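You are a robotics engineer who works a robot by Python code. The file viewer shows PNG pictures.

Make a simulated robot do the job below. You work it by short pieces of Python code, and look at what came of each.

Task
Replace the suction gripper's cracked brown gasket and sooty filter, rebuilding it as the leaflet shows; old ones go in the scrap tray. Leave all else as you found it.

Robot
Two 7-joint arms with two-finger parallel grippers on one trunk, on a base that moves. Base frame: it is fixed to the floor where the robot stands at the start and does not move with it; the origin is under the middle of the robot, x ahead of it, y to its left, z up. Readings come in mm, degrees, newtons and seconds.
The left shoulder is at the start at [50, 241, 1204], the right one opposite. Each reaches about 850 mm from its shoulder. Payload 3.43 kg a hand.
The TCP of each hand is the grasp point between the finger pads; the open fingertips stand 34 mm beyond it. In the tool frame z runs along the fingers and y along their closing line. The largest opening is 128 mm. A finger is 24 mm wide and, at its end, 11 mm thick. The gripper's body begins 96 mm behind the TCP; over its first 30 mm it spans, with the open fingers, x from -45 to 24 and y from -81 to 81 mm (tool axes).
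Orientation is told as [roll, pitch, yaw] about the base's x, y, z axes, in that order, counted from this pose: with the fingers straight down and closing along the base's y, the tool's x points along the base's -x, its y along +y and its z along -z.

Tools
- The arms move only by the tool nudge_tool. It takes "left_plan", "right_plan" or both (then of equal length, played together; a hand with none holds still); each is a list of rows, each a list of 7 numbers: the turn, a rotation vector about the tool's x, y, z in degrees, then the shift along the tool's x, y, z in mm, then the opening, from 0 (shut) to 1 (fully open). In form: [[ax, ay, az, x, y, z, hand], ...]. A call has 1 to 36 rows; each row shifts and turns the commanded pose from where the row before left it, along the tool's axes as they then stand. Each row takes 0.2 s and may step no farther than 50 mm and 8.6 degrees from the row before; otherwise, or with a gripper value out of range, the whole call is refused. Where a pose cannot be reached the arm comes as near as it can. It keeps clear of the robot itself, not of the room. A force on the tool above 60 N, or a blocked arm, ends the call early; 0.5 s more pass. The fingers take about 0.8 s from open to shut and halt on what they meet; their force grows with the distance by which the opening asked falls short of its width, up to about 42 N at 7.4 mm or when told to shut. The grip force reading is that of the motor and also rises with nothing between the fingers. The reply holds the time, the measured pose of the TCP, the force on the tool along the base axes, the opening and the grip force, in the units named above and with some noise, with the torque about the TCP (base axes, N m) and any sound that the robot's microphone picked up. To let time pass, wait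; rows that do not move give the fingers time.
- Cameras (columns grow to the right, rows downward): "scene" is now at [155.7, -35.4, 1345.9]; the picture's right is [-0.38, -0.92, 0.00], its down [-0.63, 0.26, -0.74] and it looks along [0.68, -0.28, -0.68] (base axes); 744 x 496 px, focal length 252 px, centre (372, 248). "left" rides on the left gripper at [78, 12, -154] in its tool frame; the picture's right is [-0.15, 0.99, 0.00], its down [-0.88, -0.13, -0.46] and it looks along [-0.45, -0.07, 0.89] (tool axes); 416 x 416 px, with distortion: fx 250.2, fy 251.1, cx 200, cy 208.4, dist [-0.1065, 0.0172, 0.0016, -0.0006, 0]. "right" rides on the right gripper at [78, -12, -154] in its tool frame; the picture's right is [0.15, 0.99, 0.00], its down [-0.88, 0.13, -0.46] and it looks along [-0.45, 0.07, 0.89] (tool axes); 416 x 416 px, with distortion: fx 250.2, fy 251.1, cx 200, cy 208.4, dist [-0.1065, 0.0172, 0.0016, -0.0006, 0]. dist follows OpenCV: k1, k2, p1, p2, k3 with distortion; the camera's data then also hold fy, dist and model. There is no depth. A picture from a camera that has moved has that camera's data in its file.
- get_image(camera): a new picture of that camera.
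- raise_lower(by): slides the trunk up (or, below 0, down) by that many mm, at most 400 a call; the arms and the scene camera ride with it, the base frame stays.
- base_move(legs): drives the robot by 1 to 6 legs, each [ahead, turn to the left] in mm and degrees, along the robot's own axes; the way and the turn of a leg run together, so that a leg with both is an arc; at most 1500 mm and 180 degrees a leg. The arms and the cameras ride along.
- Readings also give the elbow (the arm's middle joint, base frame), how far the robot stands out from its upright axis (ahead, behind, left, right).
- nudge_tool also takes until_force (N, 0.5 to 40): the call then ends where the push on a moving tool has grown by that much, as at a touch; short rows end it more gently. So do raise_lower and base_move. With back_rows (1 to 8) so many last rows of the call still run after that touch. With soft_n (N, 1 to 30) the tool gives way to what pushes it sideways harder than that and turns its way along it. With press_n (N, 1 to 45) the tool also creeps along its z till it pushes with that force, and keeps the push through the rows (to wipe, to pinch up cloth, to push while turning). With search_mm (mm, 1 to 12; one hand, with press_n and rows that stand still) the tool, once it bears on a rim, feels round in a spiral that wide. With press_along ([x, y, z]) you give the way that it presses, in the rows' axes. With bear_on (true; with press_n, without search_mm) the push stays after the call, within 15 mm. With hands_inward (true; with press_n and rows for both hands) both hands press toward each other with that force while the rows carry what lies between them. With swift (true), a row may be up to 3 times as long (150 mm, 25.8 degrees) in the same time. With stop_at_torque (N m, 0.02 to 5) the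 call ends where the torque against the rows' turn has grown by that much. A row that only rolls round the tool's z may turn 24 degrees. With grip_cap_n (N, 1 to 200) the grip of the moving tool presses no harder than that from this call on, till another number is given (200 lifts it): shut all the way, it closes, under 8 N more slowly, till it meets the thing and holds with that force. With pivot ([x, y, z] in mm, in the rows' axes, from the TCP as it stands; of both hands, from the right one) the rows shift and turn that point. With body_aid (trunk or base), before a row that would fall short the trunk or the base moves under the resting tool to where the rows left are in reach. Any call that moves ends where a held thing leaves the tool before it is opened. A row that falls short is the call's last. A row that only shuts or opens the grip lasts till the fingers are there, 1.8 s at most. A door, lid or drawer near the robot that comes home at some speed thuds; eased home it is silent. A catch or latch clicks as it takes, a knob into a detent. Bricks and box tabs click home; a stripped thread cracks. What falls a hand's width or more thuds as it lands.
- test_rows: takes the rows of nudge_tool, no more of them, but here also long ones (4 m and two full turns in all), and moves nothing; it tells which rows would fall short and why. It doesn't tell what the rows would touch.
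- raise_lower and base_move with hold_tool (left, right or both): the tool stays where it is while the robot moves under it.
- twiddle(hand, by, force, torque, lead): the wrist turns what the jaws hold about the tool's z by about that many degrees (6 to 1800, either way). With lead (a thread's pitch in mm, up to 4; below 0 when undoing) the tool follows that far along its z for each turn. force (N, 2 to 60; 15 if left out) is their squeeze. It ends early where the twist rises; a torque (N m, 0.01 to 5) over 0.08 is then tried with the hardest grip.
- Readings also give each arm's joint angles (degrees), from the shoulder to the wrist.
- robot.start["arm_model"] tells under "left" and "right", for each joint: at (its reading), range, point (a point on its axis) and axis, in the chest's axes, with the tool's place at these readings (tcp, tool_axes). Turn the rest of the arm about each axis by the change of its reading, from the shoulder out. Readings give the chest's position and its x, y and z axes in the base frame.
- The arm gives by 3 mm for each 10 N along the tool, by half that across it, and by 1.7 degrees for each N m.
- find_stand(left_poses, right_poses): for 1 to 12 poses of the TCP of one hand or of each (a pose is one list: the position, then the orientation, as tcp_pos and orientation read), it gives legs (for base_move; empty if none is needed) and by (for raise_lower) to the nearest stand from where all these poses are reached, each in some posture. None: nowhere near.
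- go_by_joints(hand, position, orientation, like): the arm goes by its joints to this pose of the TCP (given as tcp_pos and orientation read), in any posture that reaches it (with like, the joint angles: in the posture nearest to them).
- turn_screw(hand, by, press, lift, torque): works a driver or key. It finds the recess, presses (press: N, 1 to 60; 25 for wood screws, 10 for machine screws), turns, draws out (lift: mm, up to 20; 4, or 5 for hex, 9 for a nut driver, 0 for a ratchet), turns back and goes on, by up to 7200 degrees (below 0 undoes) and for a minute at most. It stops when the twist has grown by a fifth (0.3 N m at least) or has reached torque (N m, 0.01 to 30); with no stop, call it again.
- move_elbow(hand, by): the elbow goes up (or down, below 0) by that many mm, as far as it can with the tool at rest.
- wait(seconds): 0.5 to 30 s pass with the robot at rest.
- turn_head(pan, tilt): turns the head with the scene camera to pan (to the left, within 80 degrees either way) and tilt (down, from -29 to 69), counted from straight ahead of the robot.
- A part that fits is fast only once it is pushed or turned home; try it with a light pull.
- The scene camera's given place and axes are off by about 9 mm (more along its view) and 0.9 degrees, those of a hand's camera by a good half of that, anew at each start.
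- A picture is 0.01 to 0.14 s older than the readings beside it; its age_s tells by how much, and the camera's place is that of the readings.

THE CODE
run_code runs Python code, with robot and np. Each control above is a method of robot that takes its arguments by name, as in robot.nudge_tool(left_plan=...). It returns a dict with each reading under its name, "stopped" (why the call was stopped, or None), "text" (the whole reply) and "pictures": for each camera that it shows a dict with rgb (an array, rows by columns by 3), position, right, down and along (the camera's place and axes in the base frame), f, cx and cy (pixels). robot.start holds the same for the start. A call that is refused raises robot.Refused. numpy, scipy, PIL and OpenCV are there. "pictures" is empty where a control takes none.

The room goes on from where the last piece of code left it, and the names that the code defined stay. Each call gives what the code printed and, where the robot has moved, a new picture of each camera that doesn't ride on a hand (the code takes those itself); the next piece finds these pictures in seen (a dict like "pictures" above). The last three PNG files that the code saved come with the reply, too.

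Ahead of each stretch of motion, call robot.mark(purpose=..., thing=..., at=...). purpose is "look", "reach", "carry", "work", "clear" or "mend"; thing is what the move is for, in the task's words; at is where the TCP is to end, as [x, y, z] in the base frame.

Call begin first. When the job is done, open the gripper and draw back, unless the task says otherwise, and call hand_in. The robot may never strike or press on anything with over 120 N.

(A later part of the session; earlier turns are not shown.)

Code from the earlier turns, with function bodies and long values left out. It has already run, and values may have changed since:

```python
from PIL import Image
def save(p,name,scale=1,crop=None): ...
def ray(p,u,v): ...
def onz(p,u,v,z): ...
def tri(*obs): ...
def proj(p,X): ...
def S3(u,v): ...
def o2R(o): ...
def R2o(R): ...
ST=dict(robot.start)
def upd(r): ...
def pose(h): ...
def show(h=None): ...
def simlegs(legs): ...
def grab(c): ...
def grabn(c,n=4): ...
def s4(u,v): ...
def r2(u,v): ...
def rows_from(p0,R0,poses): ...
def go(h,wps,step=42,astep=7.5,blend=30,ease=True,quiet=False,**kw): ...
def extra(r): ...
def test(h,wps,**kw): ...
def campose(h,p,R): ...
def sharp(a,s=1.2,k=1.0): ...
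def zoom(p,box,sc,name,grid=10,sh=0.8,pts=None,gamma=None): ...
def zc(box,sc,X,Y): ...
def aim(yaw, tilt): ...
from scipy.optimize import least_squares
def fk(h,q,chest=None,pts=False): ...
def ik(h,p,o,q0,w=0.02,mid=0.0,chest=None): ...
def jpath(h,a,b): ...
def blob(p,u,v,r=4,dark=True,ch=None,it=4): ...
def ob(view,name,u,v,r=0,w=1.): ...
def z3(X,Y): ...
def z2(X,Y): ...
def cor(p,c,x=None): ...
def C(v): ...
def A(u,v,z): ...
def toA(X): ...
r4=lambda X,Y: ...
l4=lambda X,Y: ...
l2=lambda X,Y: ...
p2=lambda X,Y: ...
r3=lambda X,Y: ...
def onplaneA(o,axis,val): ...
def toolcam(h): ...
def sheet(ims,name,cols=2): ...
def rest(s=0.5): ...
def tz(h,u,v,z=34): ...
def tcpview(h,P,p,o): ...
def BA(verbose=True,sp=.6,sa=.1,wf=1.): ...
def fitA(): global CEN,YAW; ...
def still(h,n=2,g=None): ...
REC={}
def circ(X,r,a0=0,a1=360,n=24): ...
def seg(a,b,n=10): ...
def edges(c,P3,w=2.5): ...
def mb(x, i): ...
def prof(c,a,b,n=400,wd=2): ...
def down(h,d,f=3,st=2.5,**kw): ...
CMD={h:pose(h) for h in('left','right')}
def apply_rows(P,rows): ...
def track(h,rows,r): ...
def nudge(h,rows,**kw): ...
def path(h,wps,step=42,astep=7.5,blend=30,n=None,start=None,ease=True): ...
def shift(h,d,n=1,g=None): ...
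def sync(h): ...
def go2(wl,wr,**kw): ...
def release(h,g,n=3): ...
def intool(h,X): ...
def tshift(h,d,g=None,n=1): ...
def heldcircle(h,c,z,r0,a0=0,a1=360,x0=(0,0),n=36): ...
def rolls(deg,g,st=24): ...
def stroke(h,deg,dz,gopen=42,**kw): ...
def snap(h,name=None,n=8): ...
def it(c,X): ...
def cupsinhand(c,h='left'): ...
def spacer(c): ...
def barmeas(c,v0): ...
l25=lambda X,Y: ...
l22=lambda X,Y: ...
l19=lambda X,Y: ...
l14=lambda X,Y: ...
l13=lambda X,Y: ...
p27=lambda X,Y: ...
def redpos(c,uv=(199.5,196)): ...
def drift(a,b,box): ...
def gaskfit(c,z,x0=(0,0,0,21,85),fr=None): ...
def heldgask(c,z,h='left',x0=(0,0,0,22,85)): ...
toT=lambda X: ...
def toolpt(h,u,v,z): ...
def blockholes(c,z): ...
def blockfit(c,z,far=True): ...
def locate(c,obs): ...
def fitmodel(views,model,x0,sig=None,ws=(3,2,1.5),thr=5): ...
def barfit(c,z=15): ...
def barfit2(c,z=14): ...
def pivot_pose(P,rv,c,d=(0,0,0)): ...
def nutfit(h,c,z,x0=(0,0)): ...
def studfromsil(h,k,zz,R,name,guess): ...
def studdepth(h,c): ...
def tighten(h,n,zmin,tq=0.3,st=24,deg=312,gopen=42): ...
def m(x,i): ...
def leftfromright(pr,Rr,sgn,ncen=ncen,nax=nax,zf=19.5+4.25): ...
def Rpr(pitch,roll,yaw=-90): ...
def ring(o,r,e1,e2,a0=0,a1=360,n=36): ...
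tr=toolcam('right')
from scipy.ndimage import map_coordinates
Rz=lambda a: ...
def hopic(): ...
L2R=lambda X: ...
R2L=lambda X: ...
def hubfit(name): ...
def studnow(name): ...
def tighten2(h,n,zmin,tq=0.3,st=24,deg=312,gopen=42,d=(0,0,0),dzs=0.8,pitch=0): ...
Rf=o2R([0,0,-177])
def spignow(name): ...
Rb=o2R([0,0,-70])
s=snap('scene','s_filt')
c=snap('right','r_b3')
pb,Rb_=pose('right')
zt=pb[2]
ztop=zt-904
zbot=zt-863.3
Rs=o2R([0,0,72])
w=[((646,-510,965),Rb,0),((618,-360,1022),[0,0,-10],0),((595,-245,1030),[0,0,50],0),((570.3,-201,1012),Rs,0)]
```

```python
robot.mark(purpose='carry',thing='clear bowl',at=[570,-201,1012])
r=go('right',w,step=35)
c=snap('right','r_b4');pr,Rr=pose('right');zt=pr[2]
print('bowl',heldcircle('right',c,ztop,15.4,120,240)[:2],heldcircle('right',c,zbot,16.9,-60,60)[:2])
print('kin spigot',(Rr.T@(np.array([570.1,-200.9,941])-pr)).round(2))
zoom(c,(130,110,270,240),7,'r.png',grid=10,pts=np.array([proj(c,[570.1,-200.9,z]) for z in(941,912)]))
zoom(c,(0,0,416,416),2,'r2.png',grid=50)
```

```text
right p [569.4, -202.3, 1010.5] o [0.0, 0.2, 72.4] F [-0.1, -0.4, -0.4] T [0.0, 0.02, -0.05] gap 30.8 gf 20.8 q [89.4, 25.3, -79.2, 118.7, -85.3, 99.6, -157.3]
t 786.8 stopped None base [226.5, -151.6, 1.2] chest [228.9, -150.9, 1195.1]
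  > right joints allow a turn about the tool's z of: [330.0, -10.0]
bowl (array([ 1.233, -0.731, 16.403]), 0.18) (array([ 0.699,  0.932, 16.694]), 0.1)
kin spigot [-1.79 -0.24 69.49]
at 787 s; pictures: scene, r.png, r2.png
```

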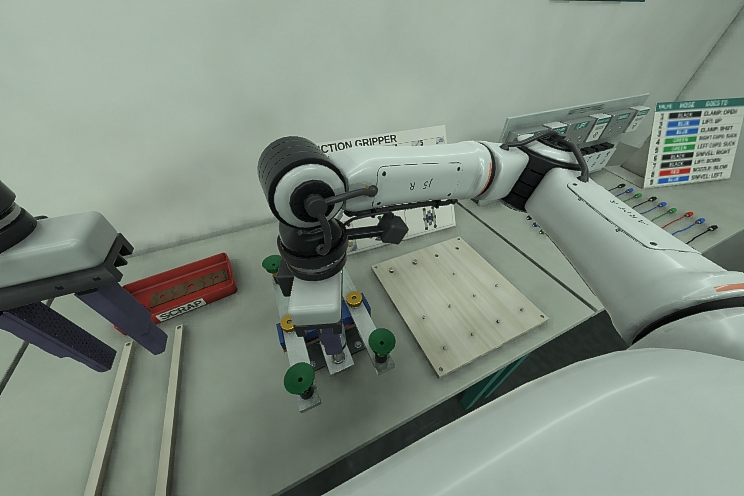

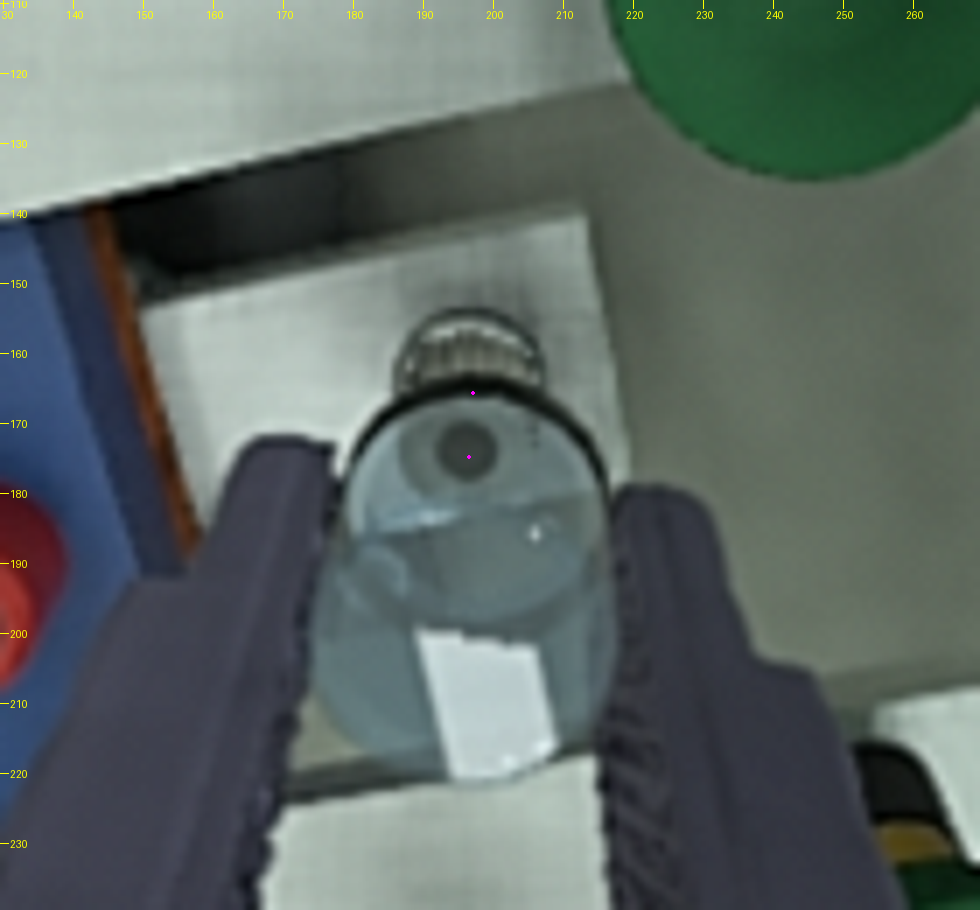

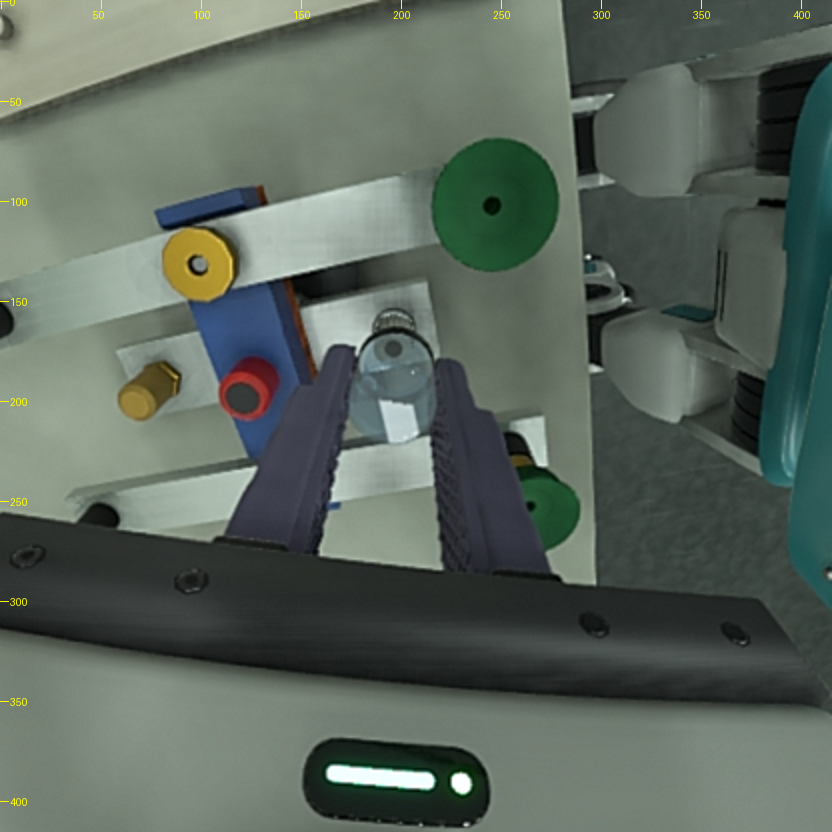

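```python
def bowlnow(name=None,c=None):
    if c is None: c=snap('right',name)
    pr,Rr=pose('right');zt=pr[2];k=(Rr.T@(np.array([570.1,-200.9,941])-pr))[:2]
    f=heldcircle('right',c,zt-940.8,4.0,0,360,x0=k);print('filter bore',f[:2],'kin',k.round(2))
    print('bowl rim',heldcircle('right',c,zbot,16.8,-60,60,x0=(.7,.9))[:2]);return c,f[0][:2]
c,e=bowlnow(c=c)
print('boss',heldcircle('right',c,zt-904,11.8,-70,70,x0=e)[:2])
tr['rgb']=c['rgb']
zoom(c,(170,145,225,230),12,'r.png',grid=10,pts=np.array([proj(tr,p) for p in list(circ([.6,.9,zbot],16.8,-90,90,14))+list(circ([.6,.9,ztop],15.8,90,270,14))+list(circ([*e,zt-904],11.8,-90,90,10))]))
```

```text
filter bore (array([ 0.203, -0.378,  4.136]), 0.08) kin [-1.79 -0.24]
bowl rim (array([ 0.728,  0.933, 16.669]), 0.1)
boss (array([-5.008, -0.274, 13.386]), 0.14)
at 787 s; pictures: r.png
```

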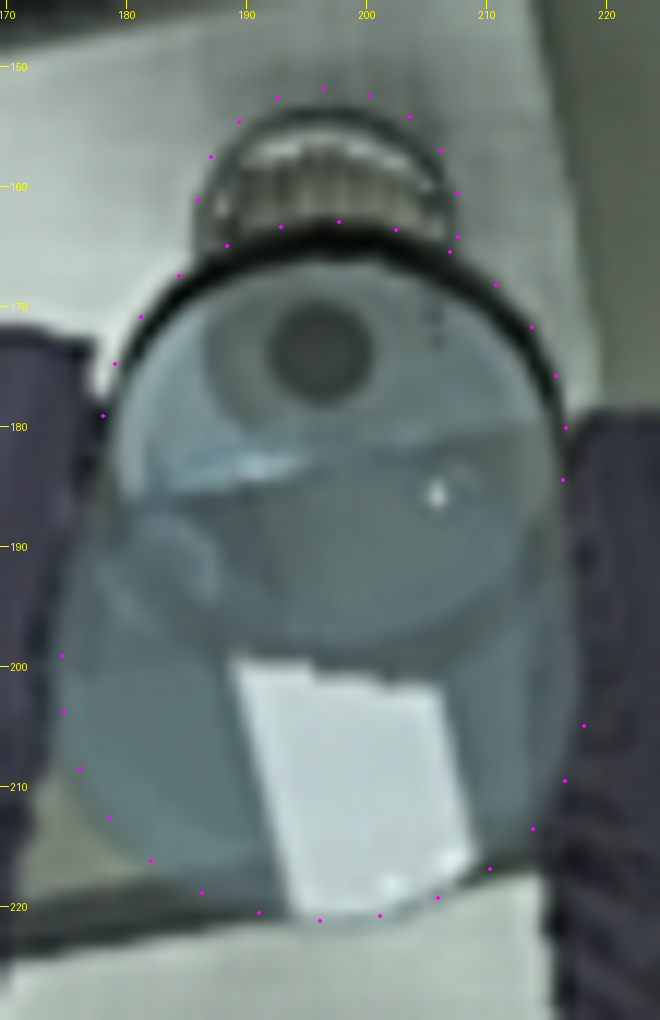

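```python
def edgepts(c,cen,r0,r1,angs,sign):
    a=c['rgb'].astype(float).mean(2);out=[]
    for an in np.radians(angs):
        rr=np.arange(r0,r1,.05);u=cen[0]+rr*np.sin(an);v=cen[1]-rr*np.cos(an)
        g=sign*np.gradient(map_coordinates(a,[v,u],order=3));i=np.argmax(g);out.append((u[i],v[i]))
    return out
def circfit(h,uvs,z):
    P=np.array([toolpt(h,u,v,z)[:2] for u,v in uvs])
    s=least_squares(lambda x:np.linalg.norm(P-x[:2],axis=1)-x[2],[*P.mean(0),12],loss='soft_l1',f_scale=.15);return s.x.round(2),np.std(s.fun).round(2)
for nm,cen,zt_ in(('r_f5',(197.8,163.8),1004.6),('r_b4',(196.5,163.8),1010.5)):
    for zb in(904,908):
        print(nm,zb,circfit('right',edgepts(C(nm),cen,9.5,13.5,np.arange(-90,91,10),+1),zt_-zb))
```

```text
r_f5 904 (array([ 0.93,  0.64, 12.37]), np.float64(0.14))
r_f5 908 (array([ 2.13,  0.52, 12.18]), np.float64(0.14))
r_b4 904 (array([-1.45, -0.34, 12.03]), np.float64(0.11))
r_b4 908 (array([-0.23, -0.45, 11.84]), np.float64(0.11))
at 787 s; pictures: none, as the robot has not moved
```

```python
robot.mark(purpose='carry',thing='clear bowl',at=[571,-201.6,964.5])
r=go('right',[((571.0,-201.6,995),Rs,0),((571.0,-201.6,965),Rs,0)],step=10,until_force=4)
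c,e=bowlnow('r_b5')
zoom(c,(160,145,240,230),10,'r.png',grid=10)
```

```text
right p [569.3, -202.0, 964.8] o [0.0, 0.2, 72.3] F [0.1, -0.3, 0.0] T [0.01, -0.01, 0.02] gap 30.7 gf 20.1 q [84.6, 26.0, -83.7, 119.5, -92.3, 95.9, -157.8]
t 789.2 stopped None base [226.5, -151.6, 1.2] chest [228.9, -150.9, 1195.1]
  > right joints allow a turn about the tool's z of: [330.0, -10.0]
filter bore (array([-0.92 ,  0.472,  4.344]), 0.1) kin [-1.37 -0.43]
bowl rim (array([ 2.96 , -0.341, 14.25 ]), 0.13)
at 789 s; pictures: scene, r.png
```

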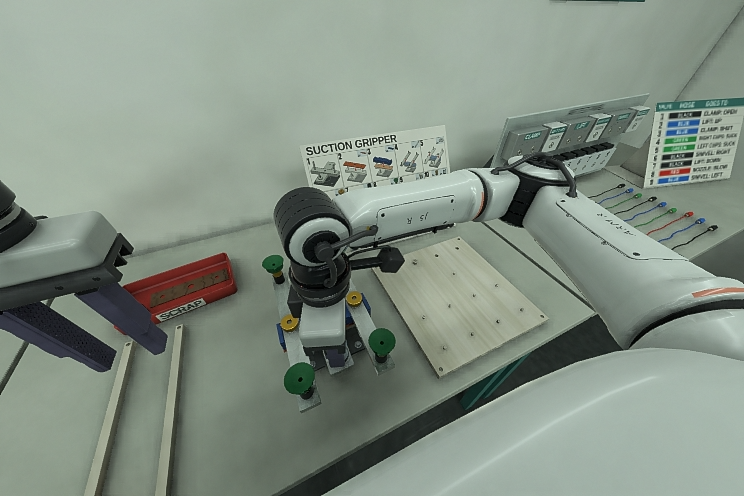

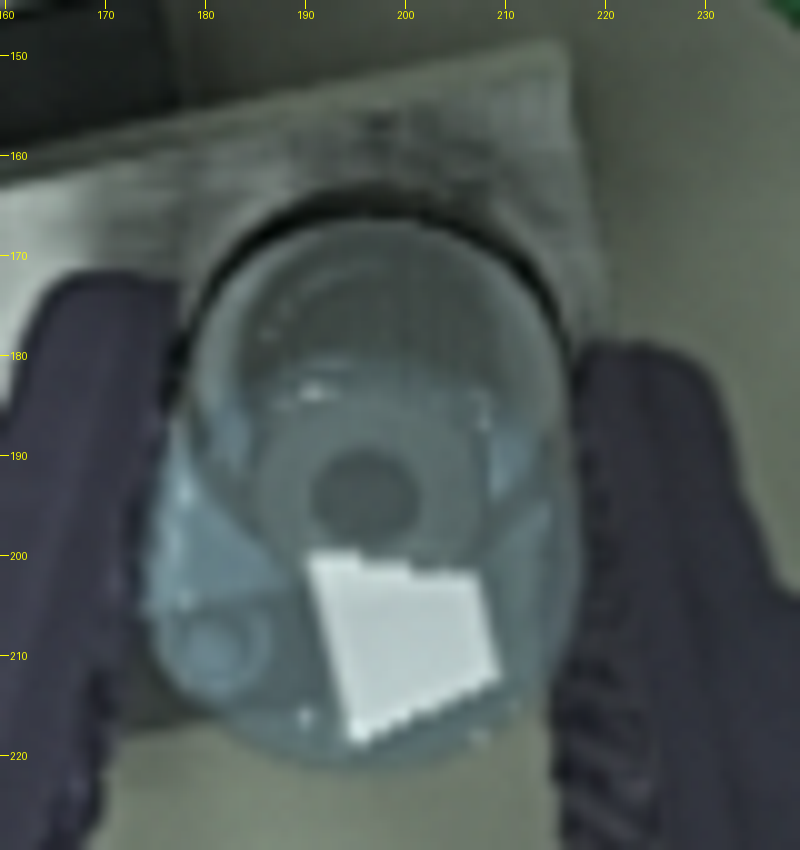

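```python
r=nudge('right',tshift('right',[-1.4,-0.5,0.3]));show('right')
c,e=bowlnow('r_b6')
```

```text
right p [570.2, -199.8, 963.1] o [0.1, 0.2, 72.3] F [0.7, 0.8, -0.9] T [0.03, 0.02, 0.01] gap 30.7 gf 19.7 q [84.5, 25.7, -83.7, 119.2, -92.3, 95.9, -157.8]
t 789.7 stopped None base [226.5, -151.6, 1.2] chest [229.0, -150.7, 1195.1]
filter bore (array([1.576, 0.758, 4.199]), 0.02) kin [ 1.   -0.28]
bowl rim (array([ 0.292,  0.732, 16.894]), 0.15)
at 790 s; pictures: scene
```

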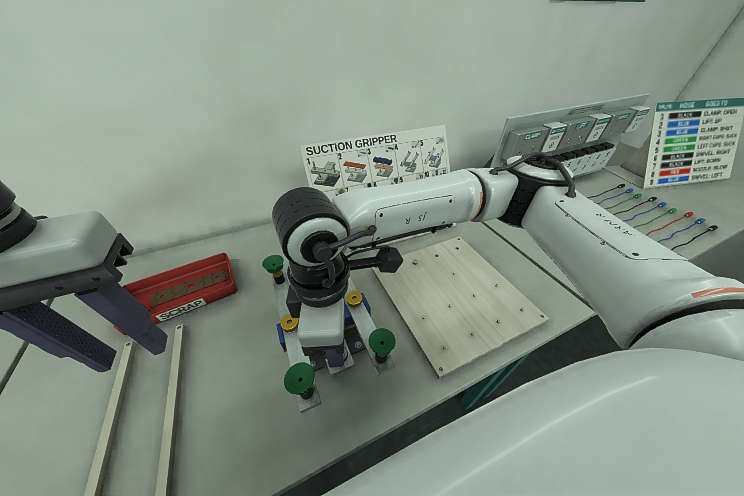

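```python
robot.mark(purpose='carry',thing='clear bowl',at=[571,-201,959])
r=nudge('right',tshift('right',[0.3,0,1])+tshift('right',[0,0,11],n=9),until_force=4);show('right');extra(r)
c,e=bowlnow('r_b7');print(CMD['right'][0])
zoom(c,(160,145,240,230),10,'r.png',grid=10)
```

```text
right p [569.6, -201.7, 961.3] o [0.0, 0.1, 72.3] F [0.3, 0.4, 1.0] T [0.04, 0.03, -0.01] gap 30.7 gf 20.0 q [84.3, 25.9, -83.9, 119.4, -92.7, 95.6, -157.8]
t 791.5 stopped stopped in row 6 (right hand): the force on the tool changed by as much as was asked; the commanded pose now lies on the row's line, as far along as the tool got base [226.5, -151.6, 1.2] chest [228.8, -150.9, 1195.1]
  > right joints allow a turn about the tool's z of: [330.0, -10.0]
  > stopped in row 6 (right hand): the force on the tool changed by as much as was asked; the commanded pose now lies on the row's line, as far along as the tool got
filter bore (array([0.254, 0.486, 4.267]), 0.12) kin [-0.95 -0.23]
bowl rim (array([-4.381, -0.197, 18.9  ]), 0.27)
[ 571.81544695 -200.70834633  961.3       ]
at 791 s; pictures: scene, r.png
```

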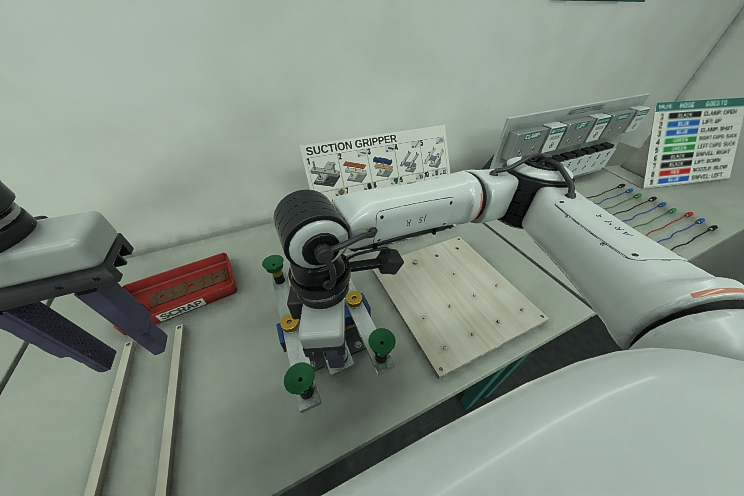

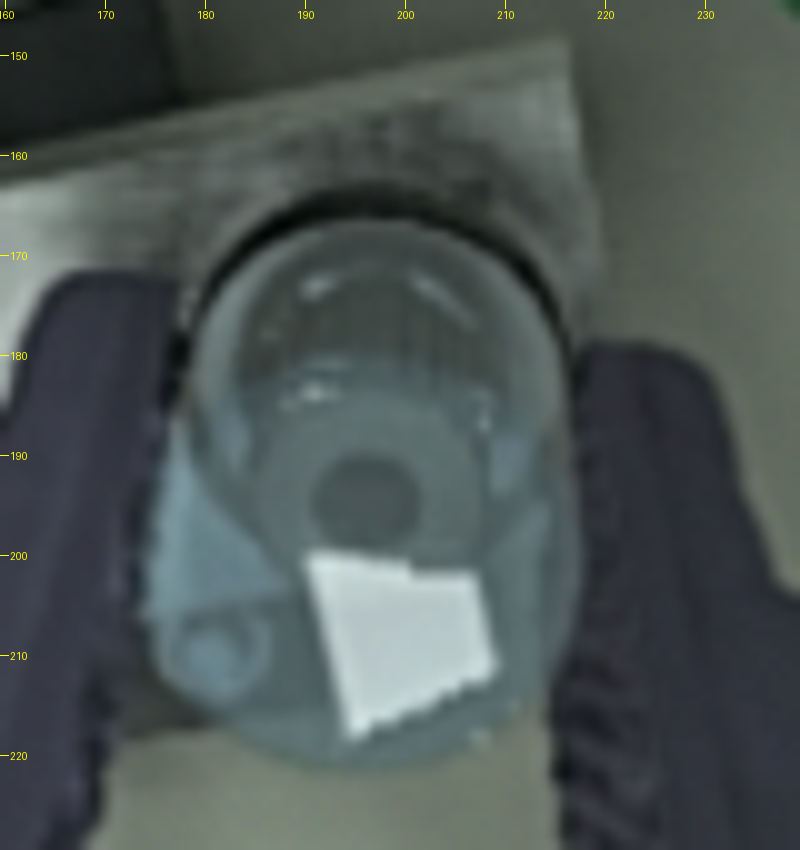

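```python
robot.mark(purpose='work',thing='clear bowl',at=[570.5,-200.6,956])
pc,Rc=CMD['right'];o=np.array([0.4,0.8,0]);pc2=pc+[-0.3,0.15,0]
poses=[(pc2+[0,0,-1.5],Rc,0)]
for k in range(1,14):
    R=Rc@Rz(24*k);poses.append((pc2+Rc@o-R@o+[0,0,-1.5-1.6*24*k/360],R,0))
r=nudge('right',rows_from(pc,Rc,poses),stop_at_torque=0.25);show('right');extra(r)
c,e=bowlnow('r_b8');print(CMD['right'][0])
zoom(c,(160,145,240,230),10,'r.png',grid=10)
```

```text
right p [567.8, -199.4, 957.8] o [0.0, -0.2, 120.5] F [-0.5, 3.3, -0.5] T [-0.01, -0.01, 0.04] gap 30.7 gf 19.7 q [79.0, 25.4, -79.8, 119.6, -96.0, 99.3, 153.8]
t 794.6 stopped None base [226.5, -151.5, 1.2] chest [229.2, -149.9, 1198.2]
  > right joints allow a turn about the tool's z of: [20.0, -320.0]
filter bore (array([1.67 , 0.796, 4.223]), 0.02) kin [ 2.52 -1.22]
bowl rim (array([ 3.661, -0.842, 14.029]), 0.2)
[ 571.12381526 -199.94514518  958.41333333]
at 795 s; pictures: scene, r.png
```

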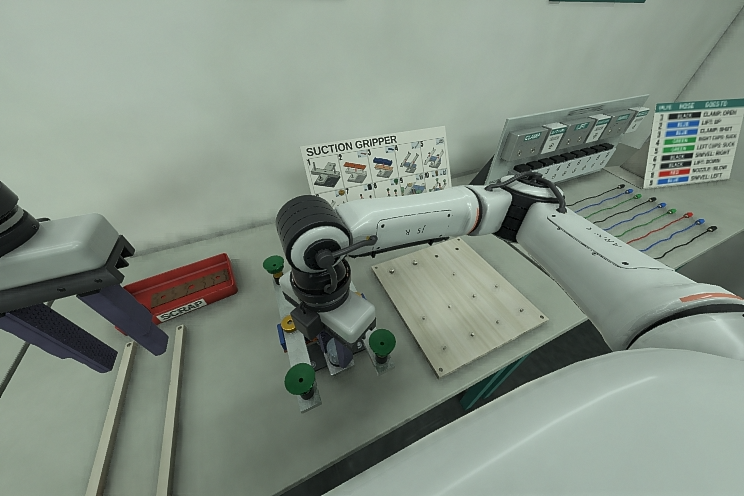

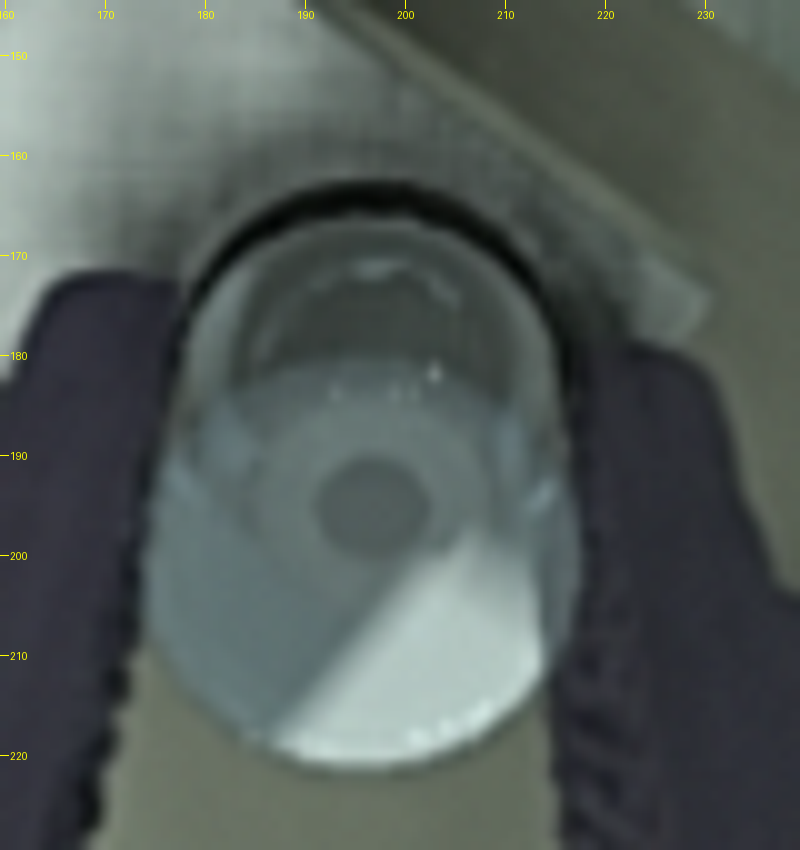

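```python
r,c=tighten2('right',1,953,tq=0.25,gopen=44,d=(-0.3,-0.3,0),dzs=0.6,pitch=1.6)
c,e=bowlnow(c=c);print(CMD['right'][0])
zoom(c,(160,145,240,230),10,'r.png',grid=10)
```

```text
right p [570.3, -201.6, 956.8] o [0.1, 0.1, 120.5] F [0.6, 0.2, -0.7] T [-0.01, 0.01, -0.01] gap 30.8 gf 19.9 q [80.1, 25.2, -80.1, 119.4, -95.1, 99.3, 153.9]
t 803.2 stopped None base [226.5, -151.6, 1.2] chest [228.3, -151.4, 1193.1]
filter bore (array([1.092, 0.826, 4.283]), 0.11) kin [-0.73 -0.21]
bowl rim (array([7.432, 0.421, 9.852]), 0.28)
[ 570.82381526 -200.24514518  956.42666667]
at 803 s; pictures: scene, r.png
```

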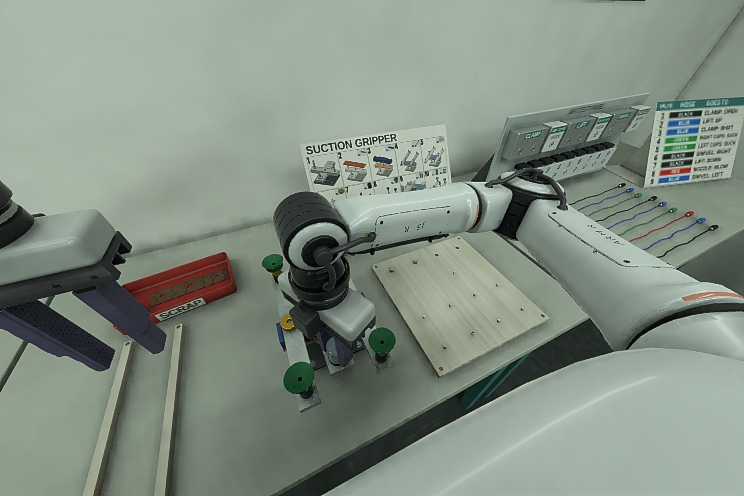

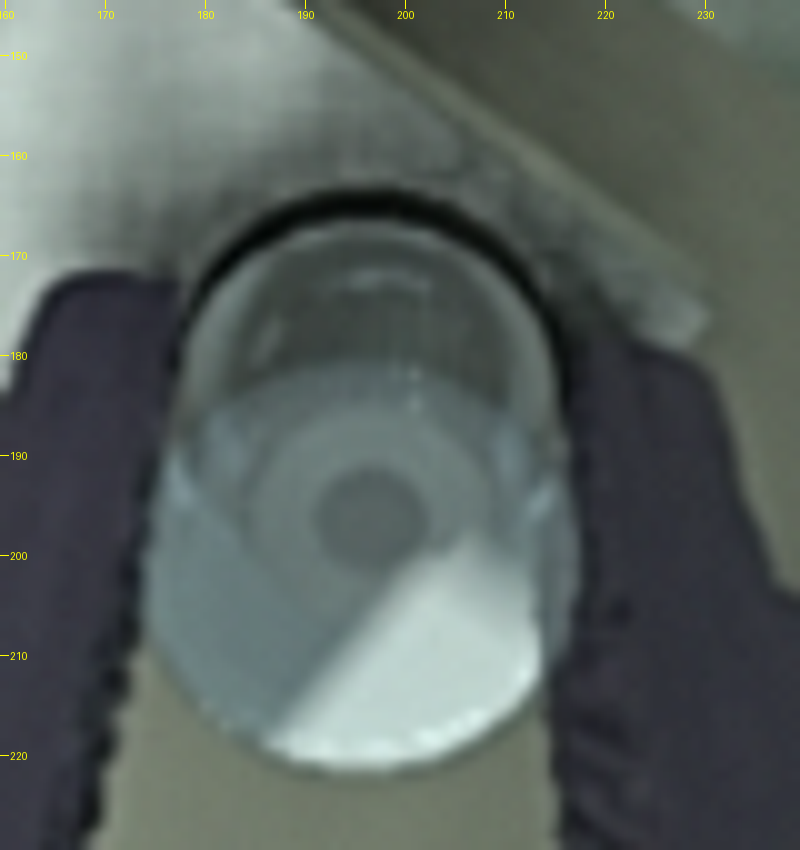

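```python
r,c=tighten2('right',2,953,tq=0.25,st=18,gopen=44,dzs=0.1,pitch=1.4)
c,e=bowlnow(c=c);print(CMD['right'][0])
zoom(c,(160,145,240,230),10,'r.png',grid=10)
```

```text
right p [569.1, -200.3, 956.1] o [0.0, 0.0, 120.4] F [2.0, -1.7, 0.0] T [-0.03, -0.07, 0.01] gap 30.9 gf 20.1 q [79.7, 25.2, -79.8, 119.5, -95.5, 99.7, 154.1]
t 812.1 stopped None base [226.5, -151.6, 1.2] chest [228.3, -150.7, 1192.3]
right p [569.5, -200.3, 953.3] o [0.0, -0.1, -100.9] F [0.4, 0.7, 0.0] T [0.01, -0.06, -0.12] gap 31.0 gf 20.3 q [82.0, 25.5, -83.6, 119.2, -94.9, 96.1, 15.5]
t 819.7 stopped stopped in row 12 (right hand): the torque grew by the amount asked; the commanded pose is now the measured one base [226.5, -151.5, 1.2] chest [228.1, -150.9, 1197.4]
  > right joints allow a turn about the tool's z of: [160.0, -180.0]
  > stopped in row 12 (right hand): the torque grew by the amount asked; the commanded pose is now the measured one
filter bore (array([-2.342, -0.054,  4.187]), 0.03) kin [-0.45  0.7 ]
bowl rim (array([-2.247,  0.09 , 16.635]), 0.03)
[ 570.82381526 -200.24514518  953.8       ]
at 820 s; pictures: scene, r.png
```

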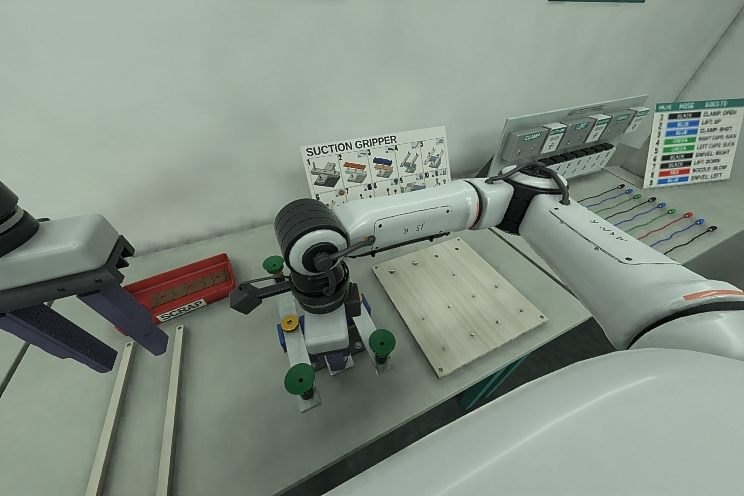

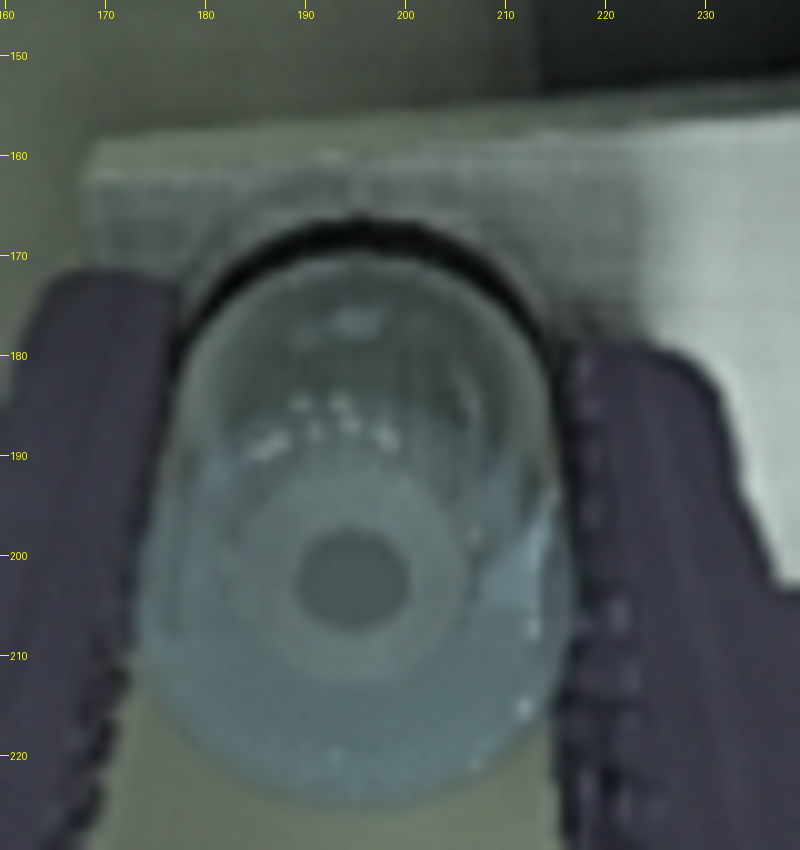

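```python
sync('right')
r=nudge('right',[[0,0,2,0,0,0,0]]*8,grip_cap_n=30,stop_at_torque=0.3);show('right');extra(r);sync('right')
z0=pose('right')[0][2]
r=nudge('right',shift('right',[0,0,3.5],4)+still('right',2),until_force=8);show('right');extra(r);print('rose',round(pose('right')[0][2]-z0,1),ST.get('right_mean force'))
c,e=bowlnow('r_b10')
zoom(c,(160,145,240,230),10,'r.png',grid=10)
```

```text
right p [569.7, -200.8, 953.3] o [0.2, 0.1, -116.1] F [0.3, 0.1, 0.3] T [-0.05, 0.01, 0.02] gap 30.6 gf 24.9 q [81.5, 25.6, -83.1, 119.4, -95.3, 96.5, 30.5]
t 823.2 stopped stopped in row 8 (right hand): the torque grew by the amount asked; the commanded pose is now the measured one base [226.5, -151.6, 1.2] chest [228.0, -151.0, 1197.4]
  > right joints allow a turn about the tool's z of: [140.0, -200.0]
  > stopped in row 8 (right hand): the torque grew by the amount asked; the commanded pose is now the measured one
right p [570.9, -199.4, 953.8] o [0.2, 0.1, -116.1] F [-0.2, -0.5, 0.1] T [0.0, 0.02, 0.0] gap 30.6 gf 24.4 q [81.5, 25.6, -83.1, 119.4, -95.3, 96.5, 30.5]
t 824.9 stopped stopped in row 6 (right hand): the force on the tool changed by as much as was asked; the commanded pose now lies on the row's line, as far along as the tool got base [226.5, -151.6, 1.2] chest [228.0, -151.1, 1197.5]
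  > right joints allow a turn about the tool's z of: [140.0, -200.0]
  > stopped in row 6 (right hand): the force on the tool changed by as much as was asked; the commanded pose now lies on the row's line, as far along as the tool got
rose 0.5 [0.41, 1.28, -5.73]
filter bore (array([-2.152,  0.161,  4.158]), 0.03) kin [-1.72 -0.1 ]
bowl rim (array([-1.542,  0.059, 16.391]), 0.05)
at 825 s; pictures: scene, r.png
```

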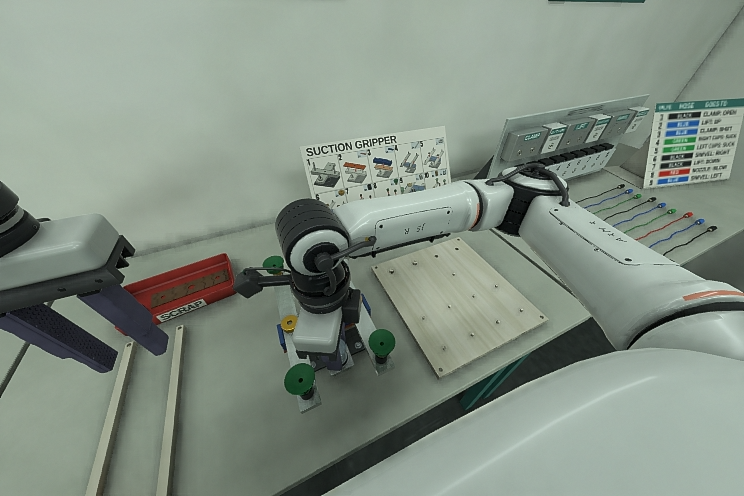

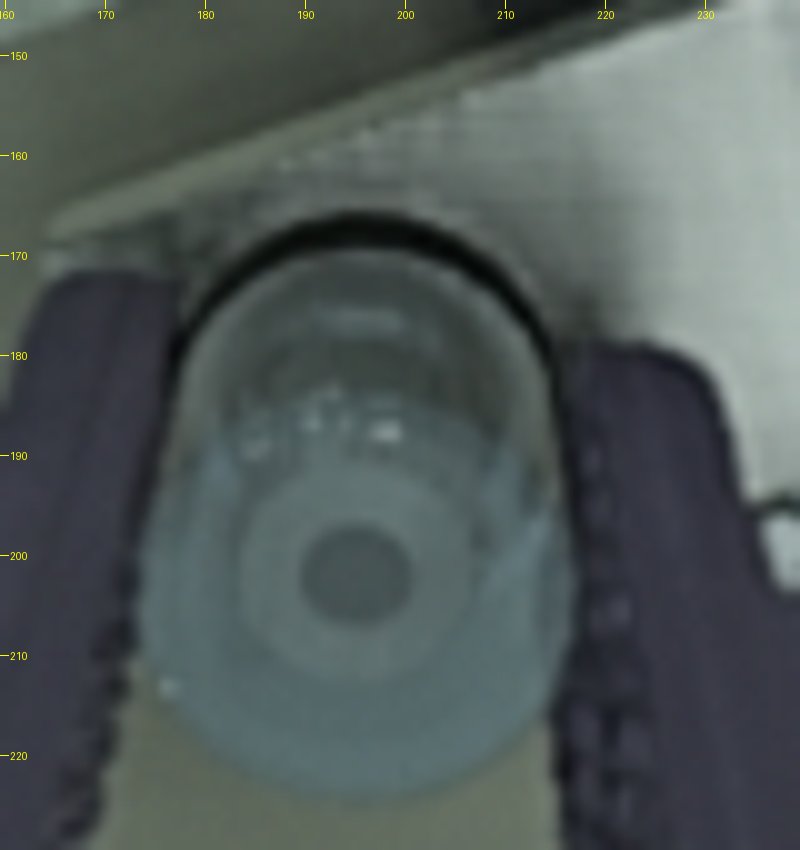

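```python
robot.mark(purpose='clear',thing='clear bowl',at=[580,-450,1090])
sync('right')
r=release('right',44)
pc,Rc=CMD['right']
r=go('right',[((pc[0],pc[1],1058),Rc,44),((580,-450,1090),[0,0,-90],50)])
s=snap('scene','s_end',n=12)
k=C('P2');print(k['position'],s['position'])
sh=Image.new('RGB',(1800,900))
for i,kk in enumerate([k,s]):
    u,v=proj(kk,[630,-198,945]);sh.paste(zoom(kk,(int(u)-90,int(v)-85,int(u)+90,int(v)+95),5,None,grid=0),(900*i,0))
sh.save('cmp.png')
zoom(s,(0,0,744,496),2,'s.png',grid=0)
zoom(k,(0,0,744,496),2,'s0.png',grid=0)
```

```text
right p [578.9, -450.0, 1091.0] o [0.1, 0.1, -90.1] F [0.9, -0.9, -0.4] T [0.02, 0.0, 0.01] gap 49.8 gf 0.0 q [94.4, 71.2, -68.8, 123.5, -74.2, 110.1, -33.0]
t 828.5 stopped None base [226.5, -151.6, 1.2] chest [229.4, -150.1, 1202.0]
  > right joints allow a turn about the tool's z of: [200.0, -140.0]
[ 369.12761069 -185.6728058  1358.69172079] [ 369.23046318 -185.57106623 1357.19553632]
at 829 s; pictures: scene, cmp.png, s.png, s0.png
```

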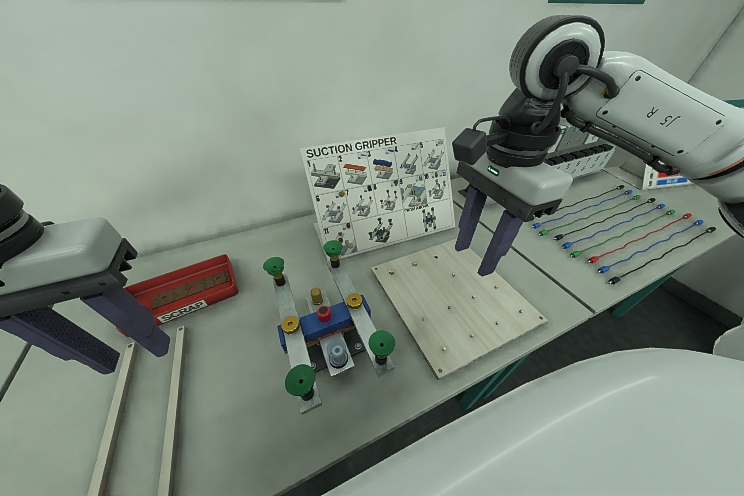

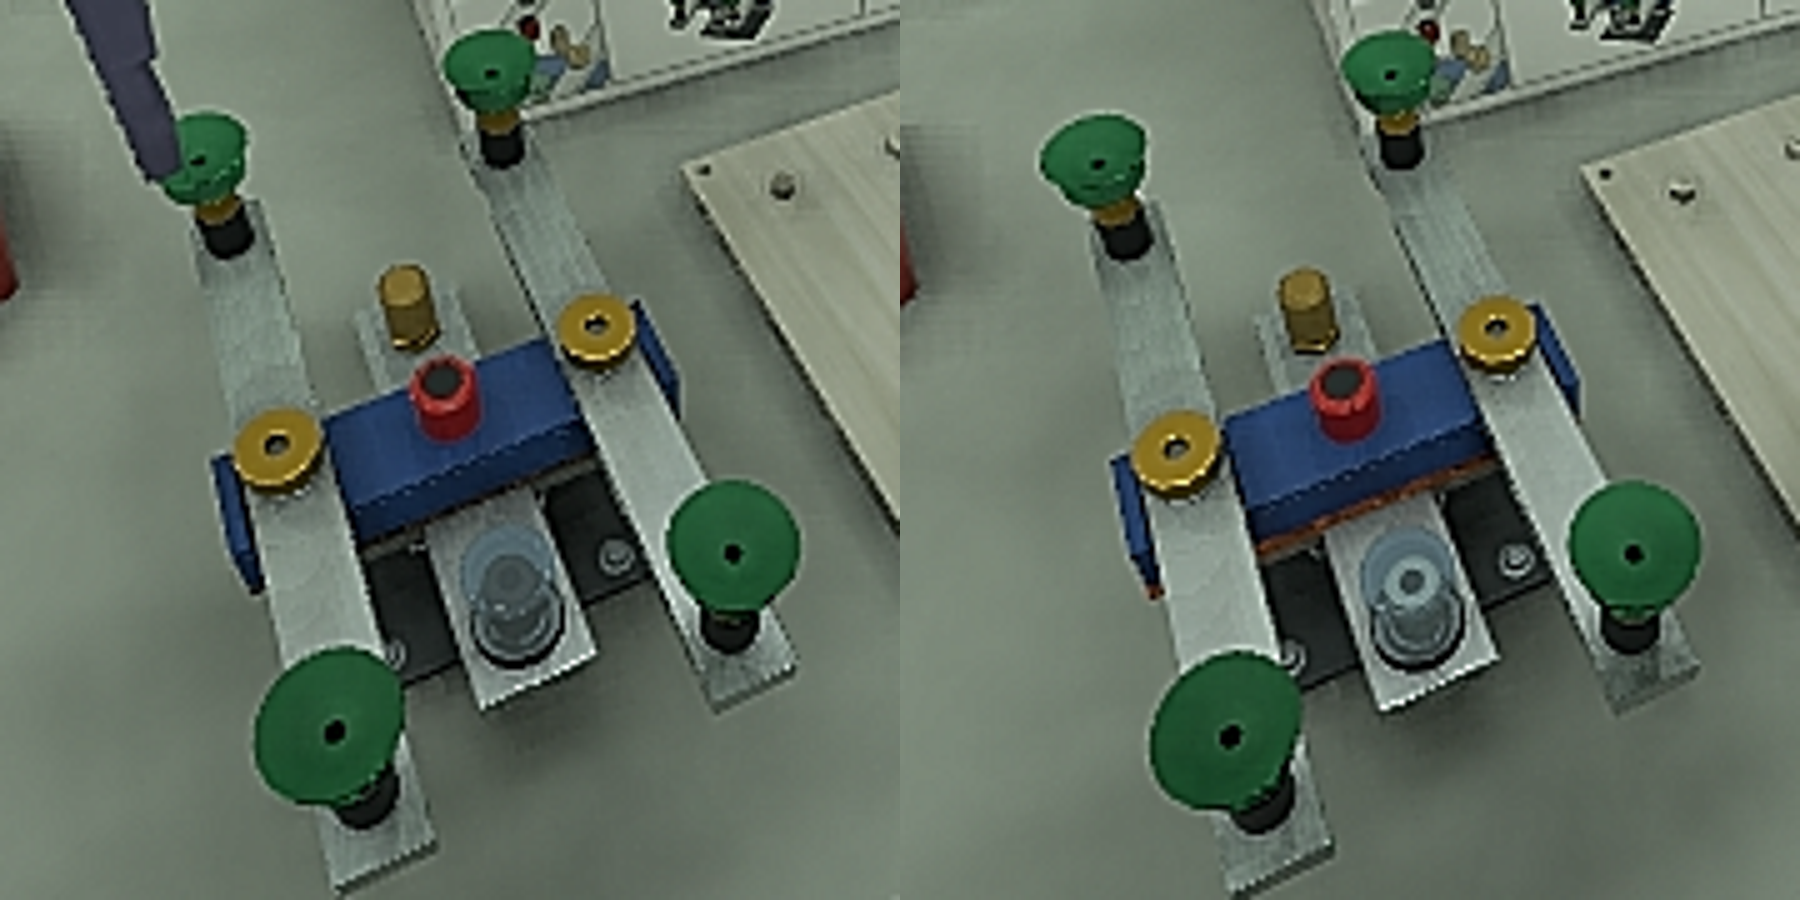

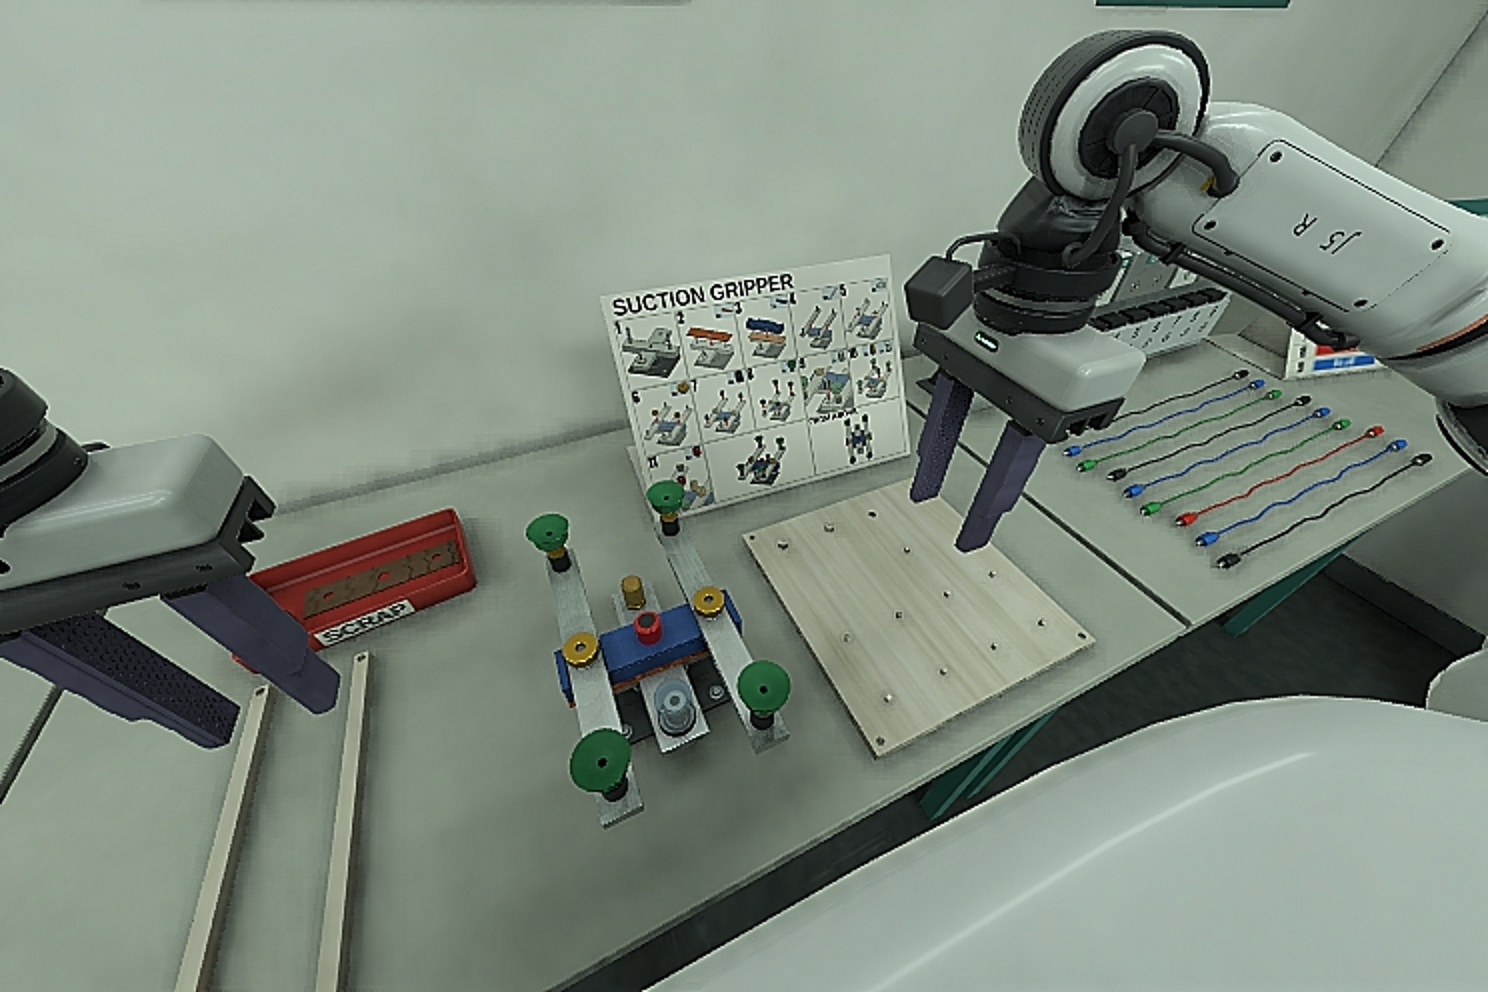

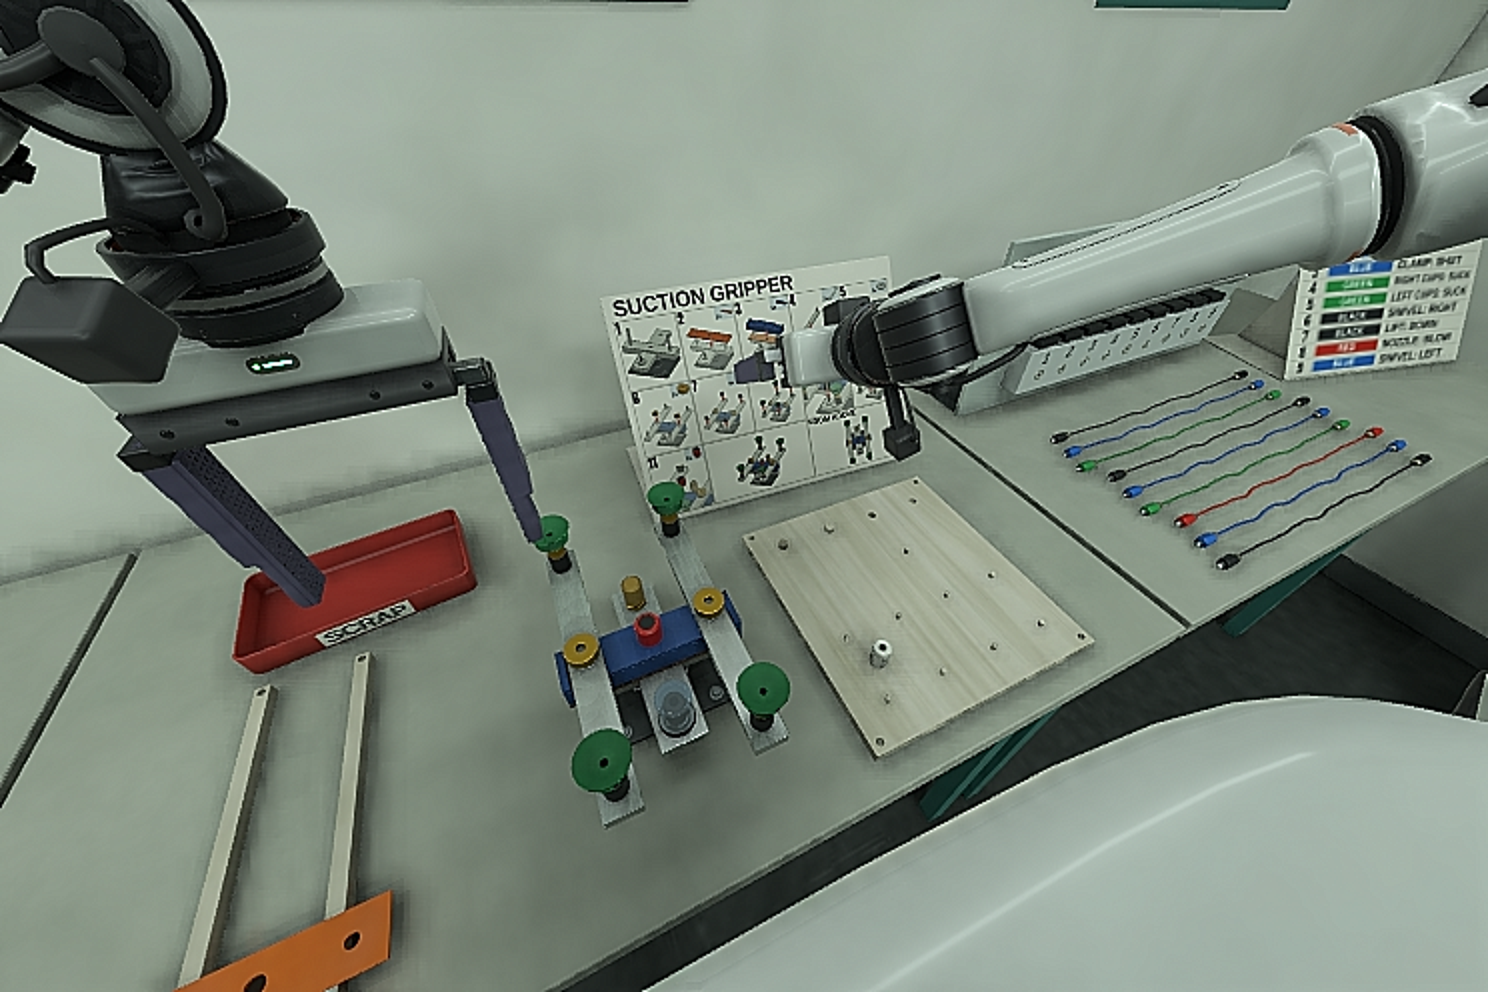

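```python
l=snap('left','l_end');zoom(l,(0,0,416,416),2,'l.png',grid=0);show()
```

```text
left p [599.8, 28.7, 1088.0] o [0.1, 0.0, 0.3] F [0.5, 0.4, 0.2] T [-0.03, 0.0, 0.01] gap 41.9 gf 0.1 q [107.4, 45.1, -86.1, 116.7, -71.5, 98.8, -107.8]
right p [578.9, -450.0, 1091.0] o [0.1, 0.1, -90.1] F [0.9, -0.9, -0.4] T [0.02, 0.0, 0.01] gap 49.8 gf 0.0 q [94.4, 71.2, -68.8, 123.5, -74.2, 110.1, -33.0]
t 828.5 stopped None base [226.5, -151.6, 1.2] chest [229.4, -150.1, 1202.0]
at 829 s; pictures: l.png
```

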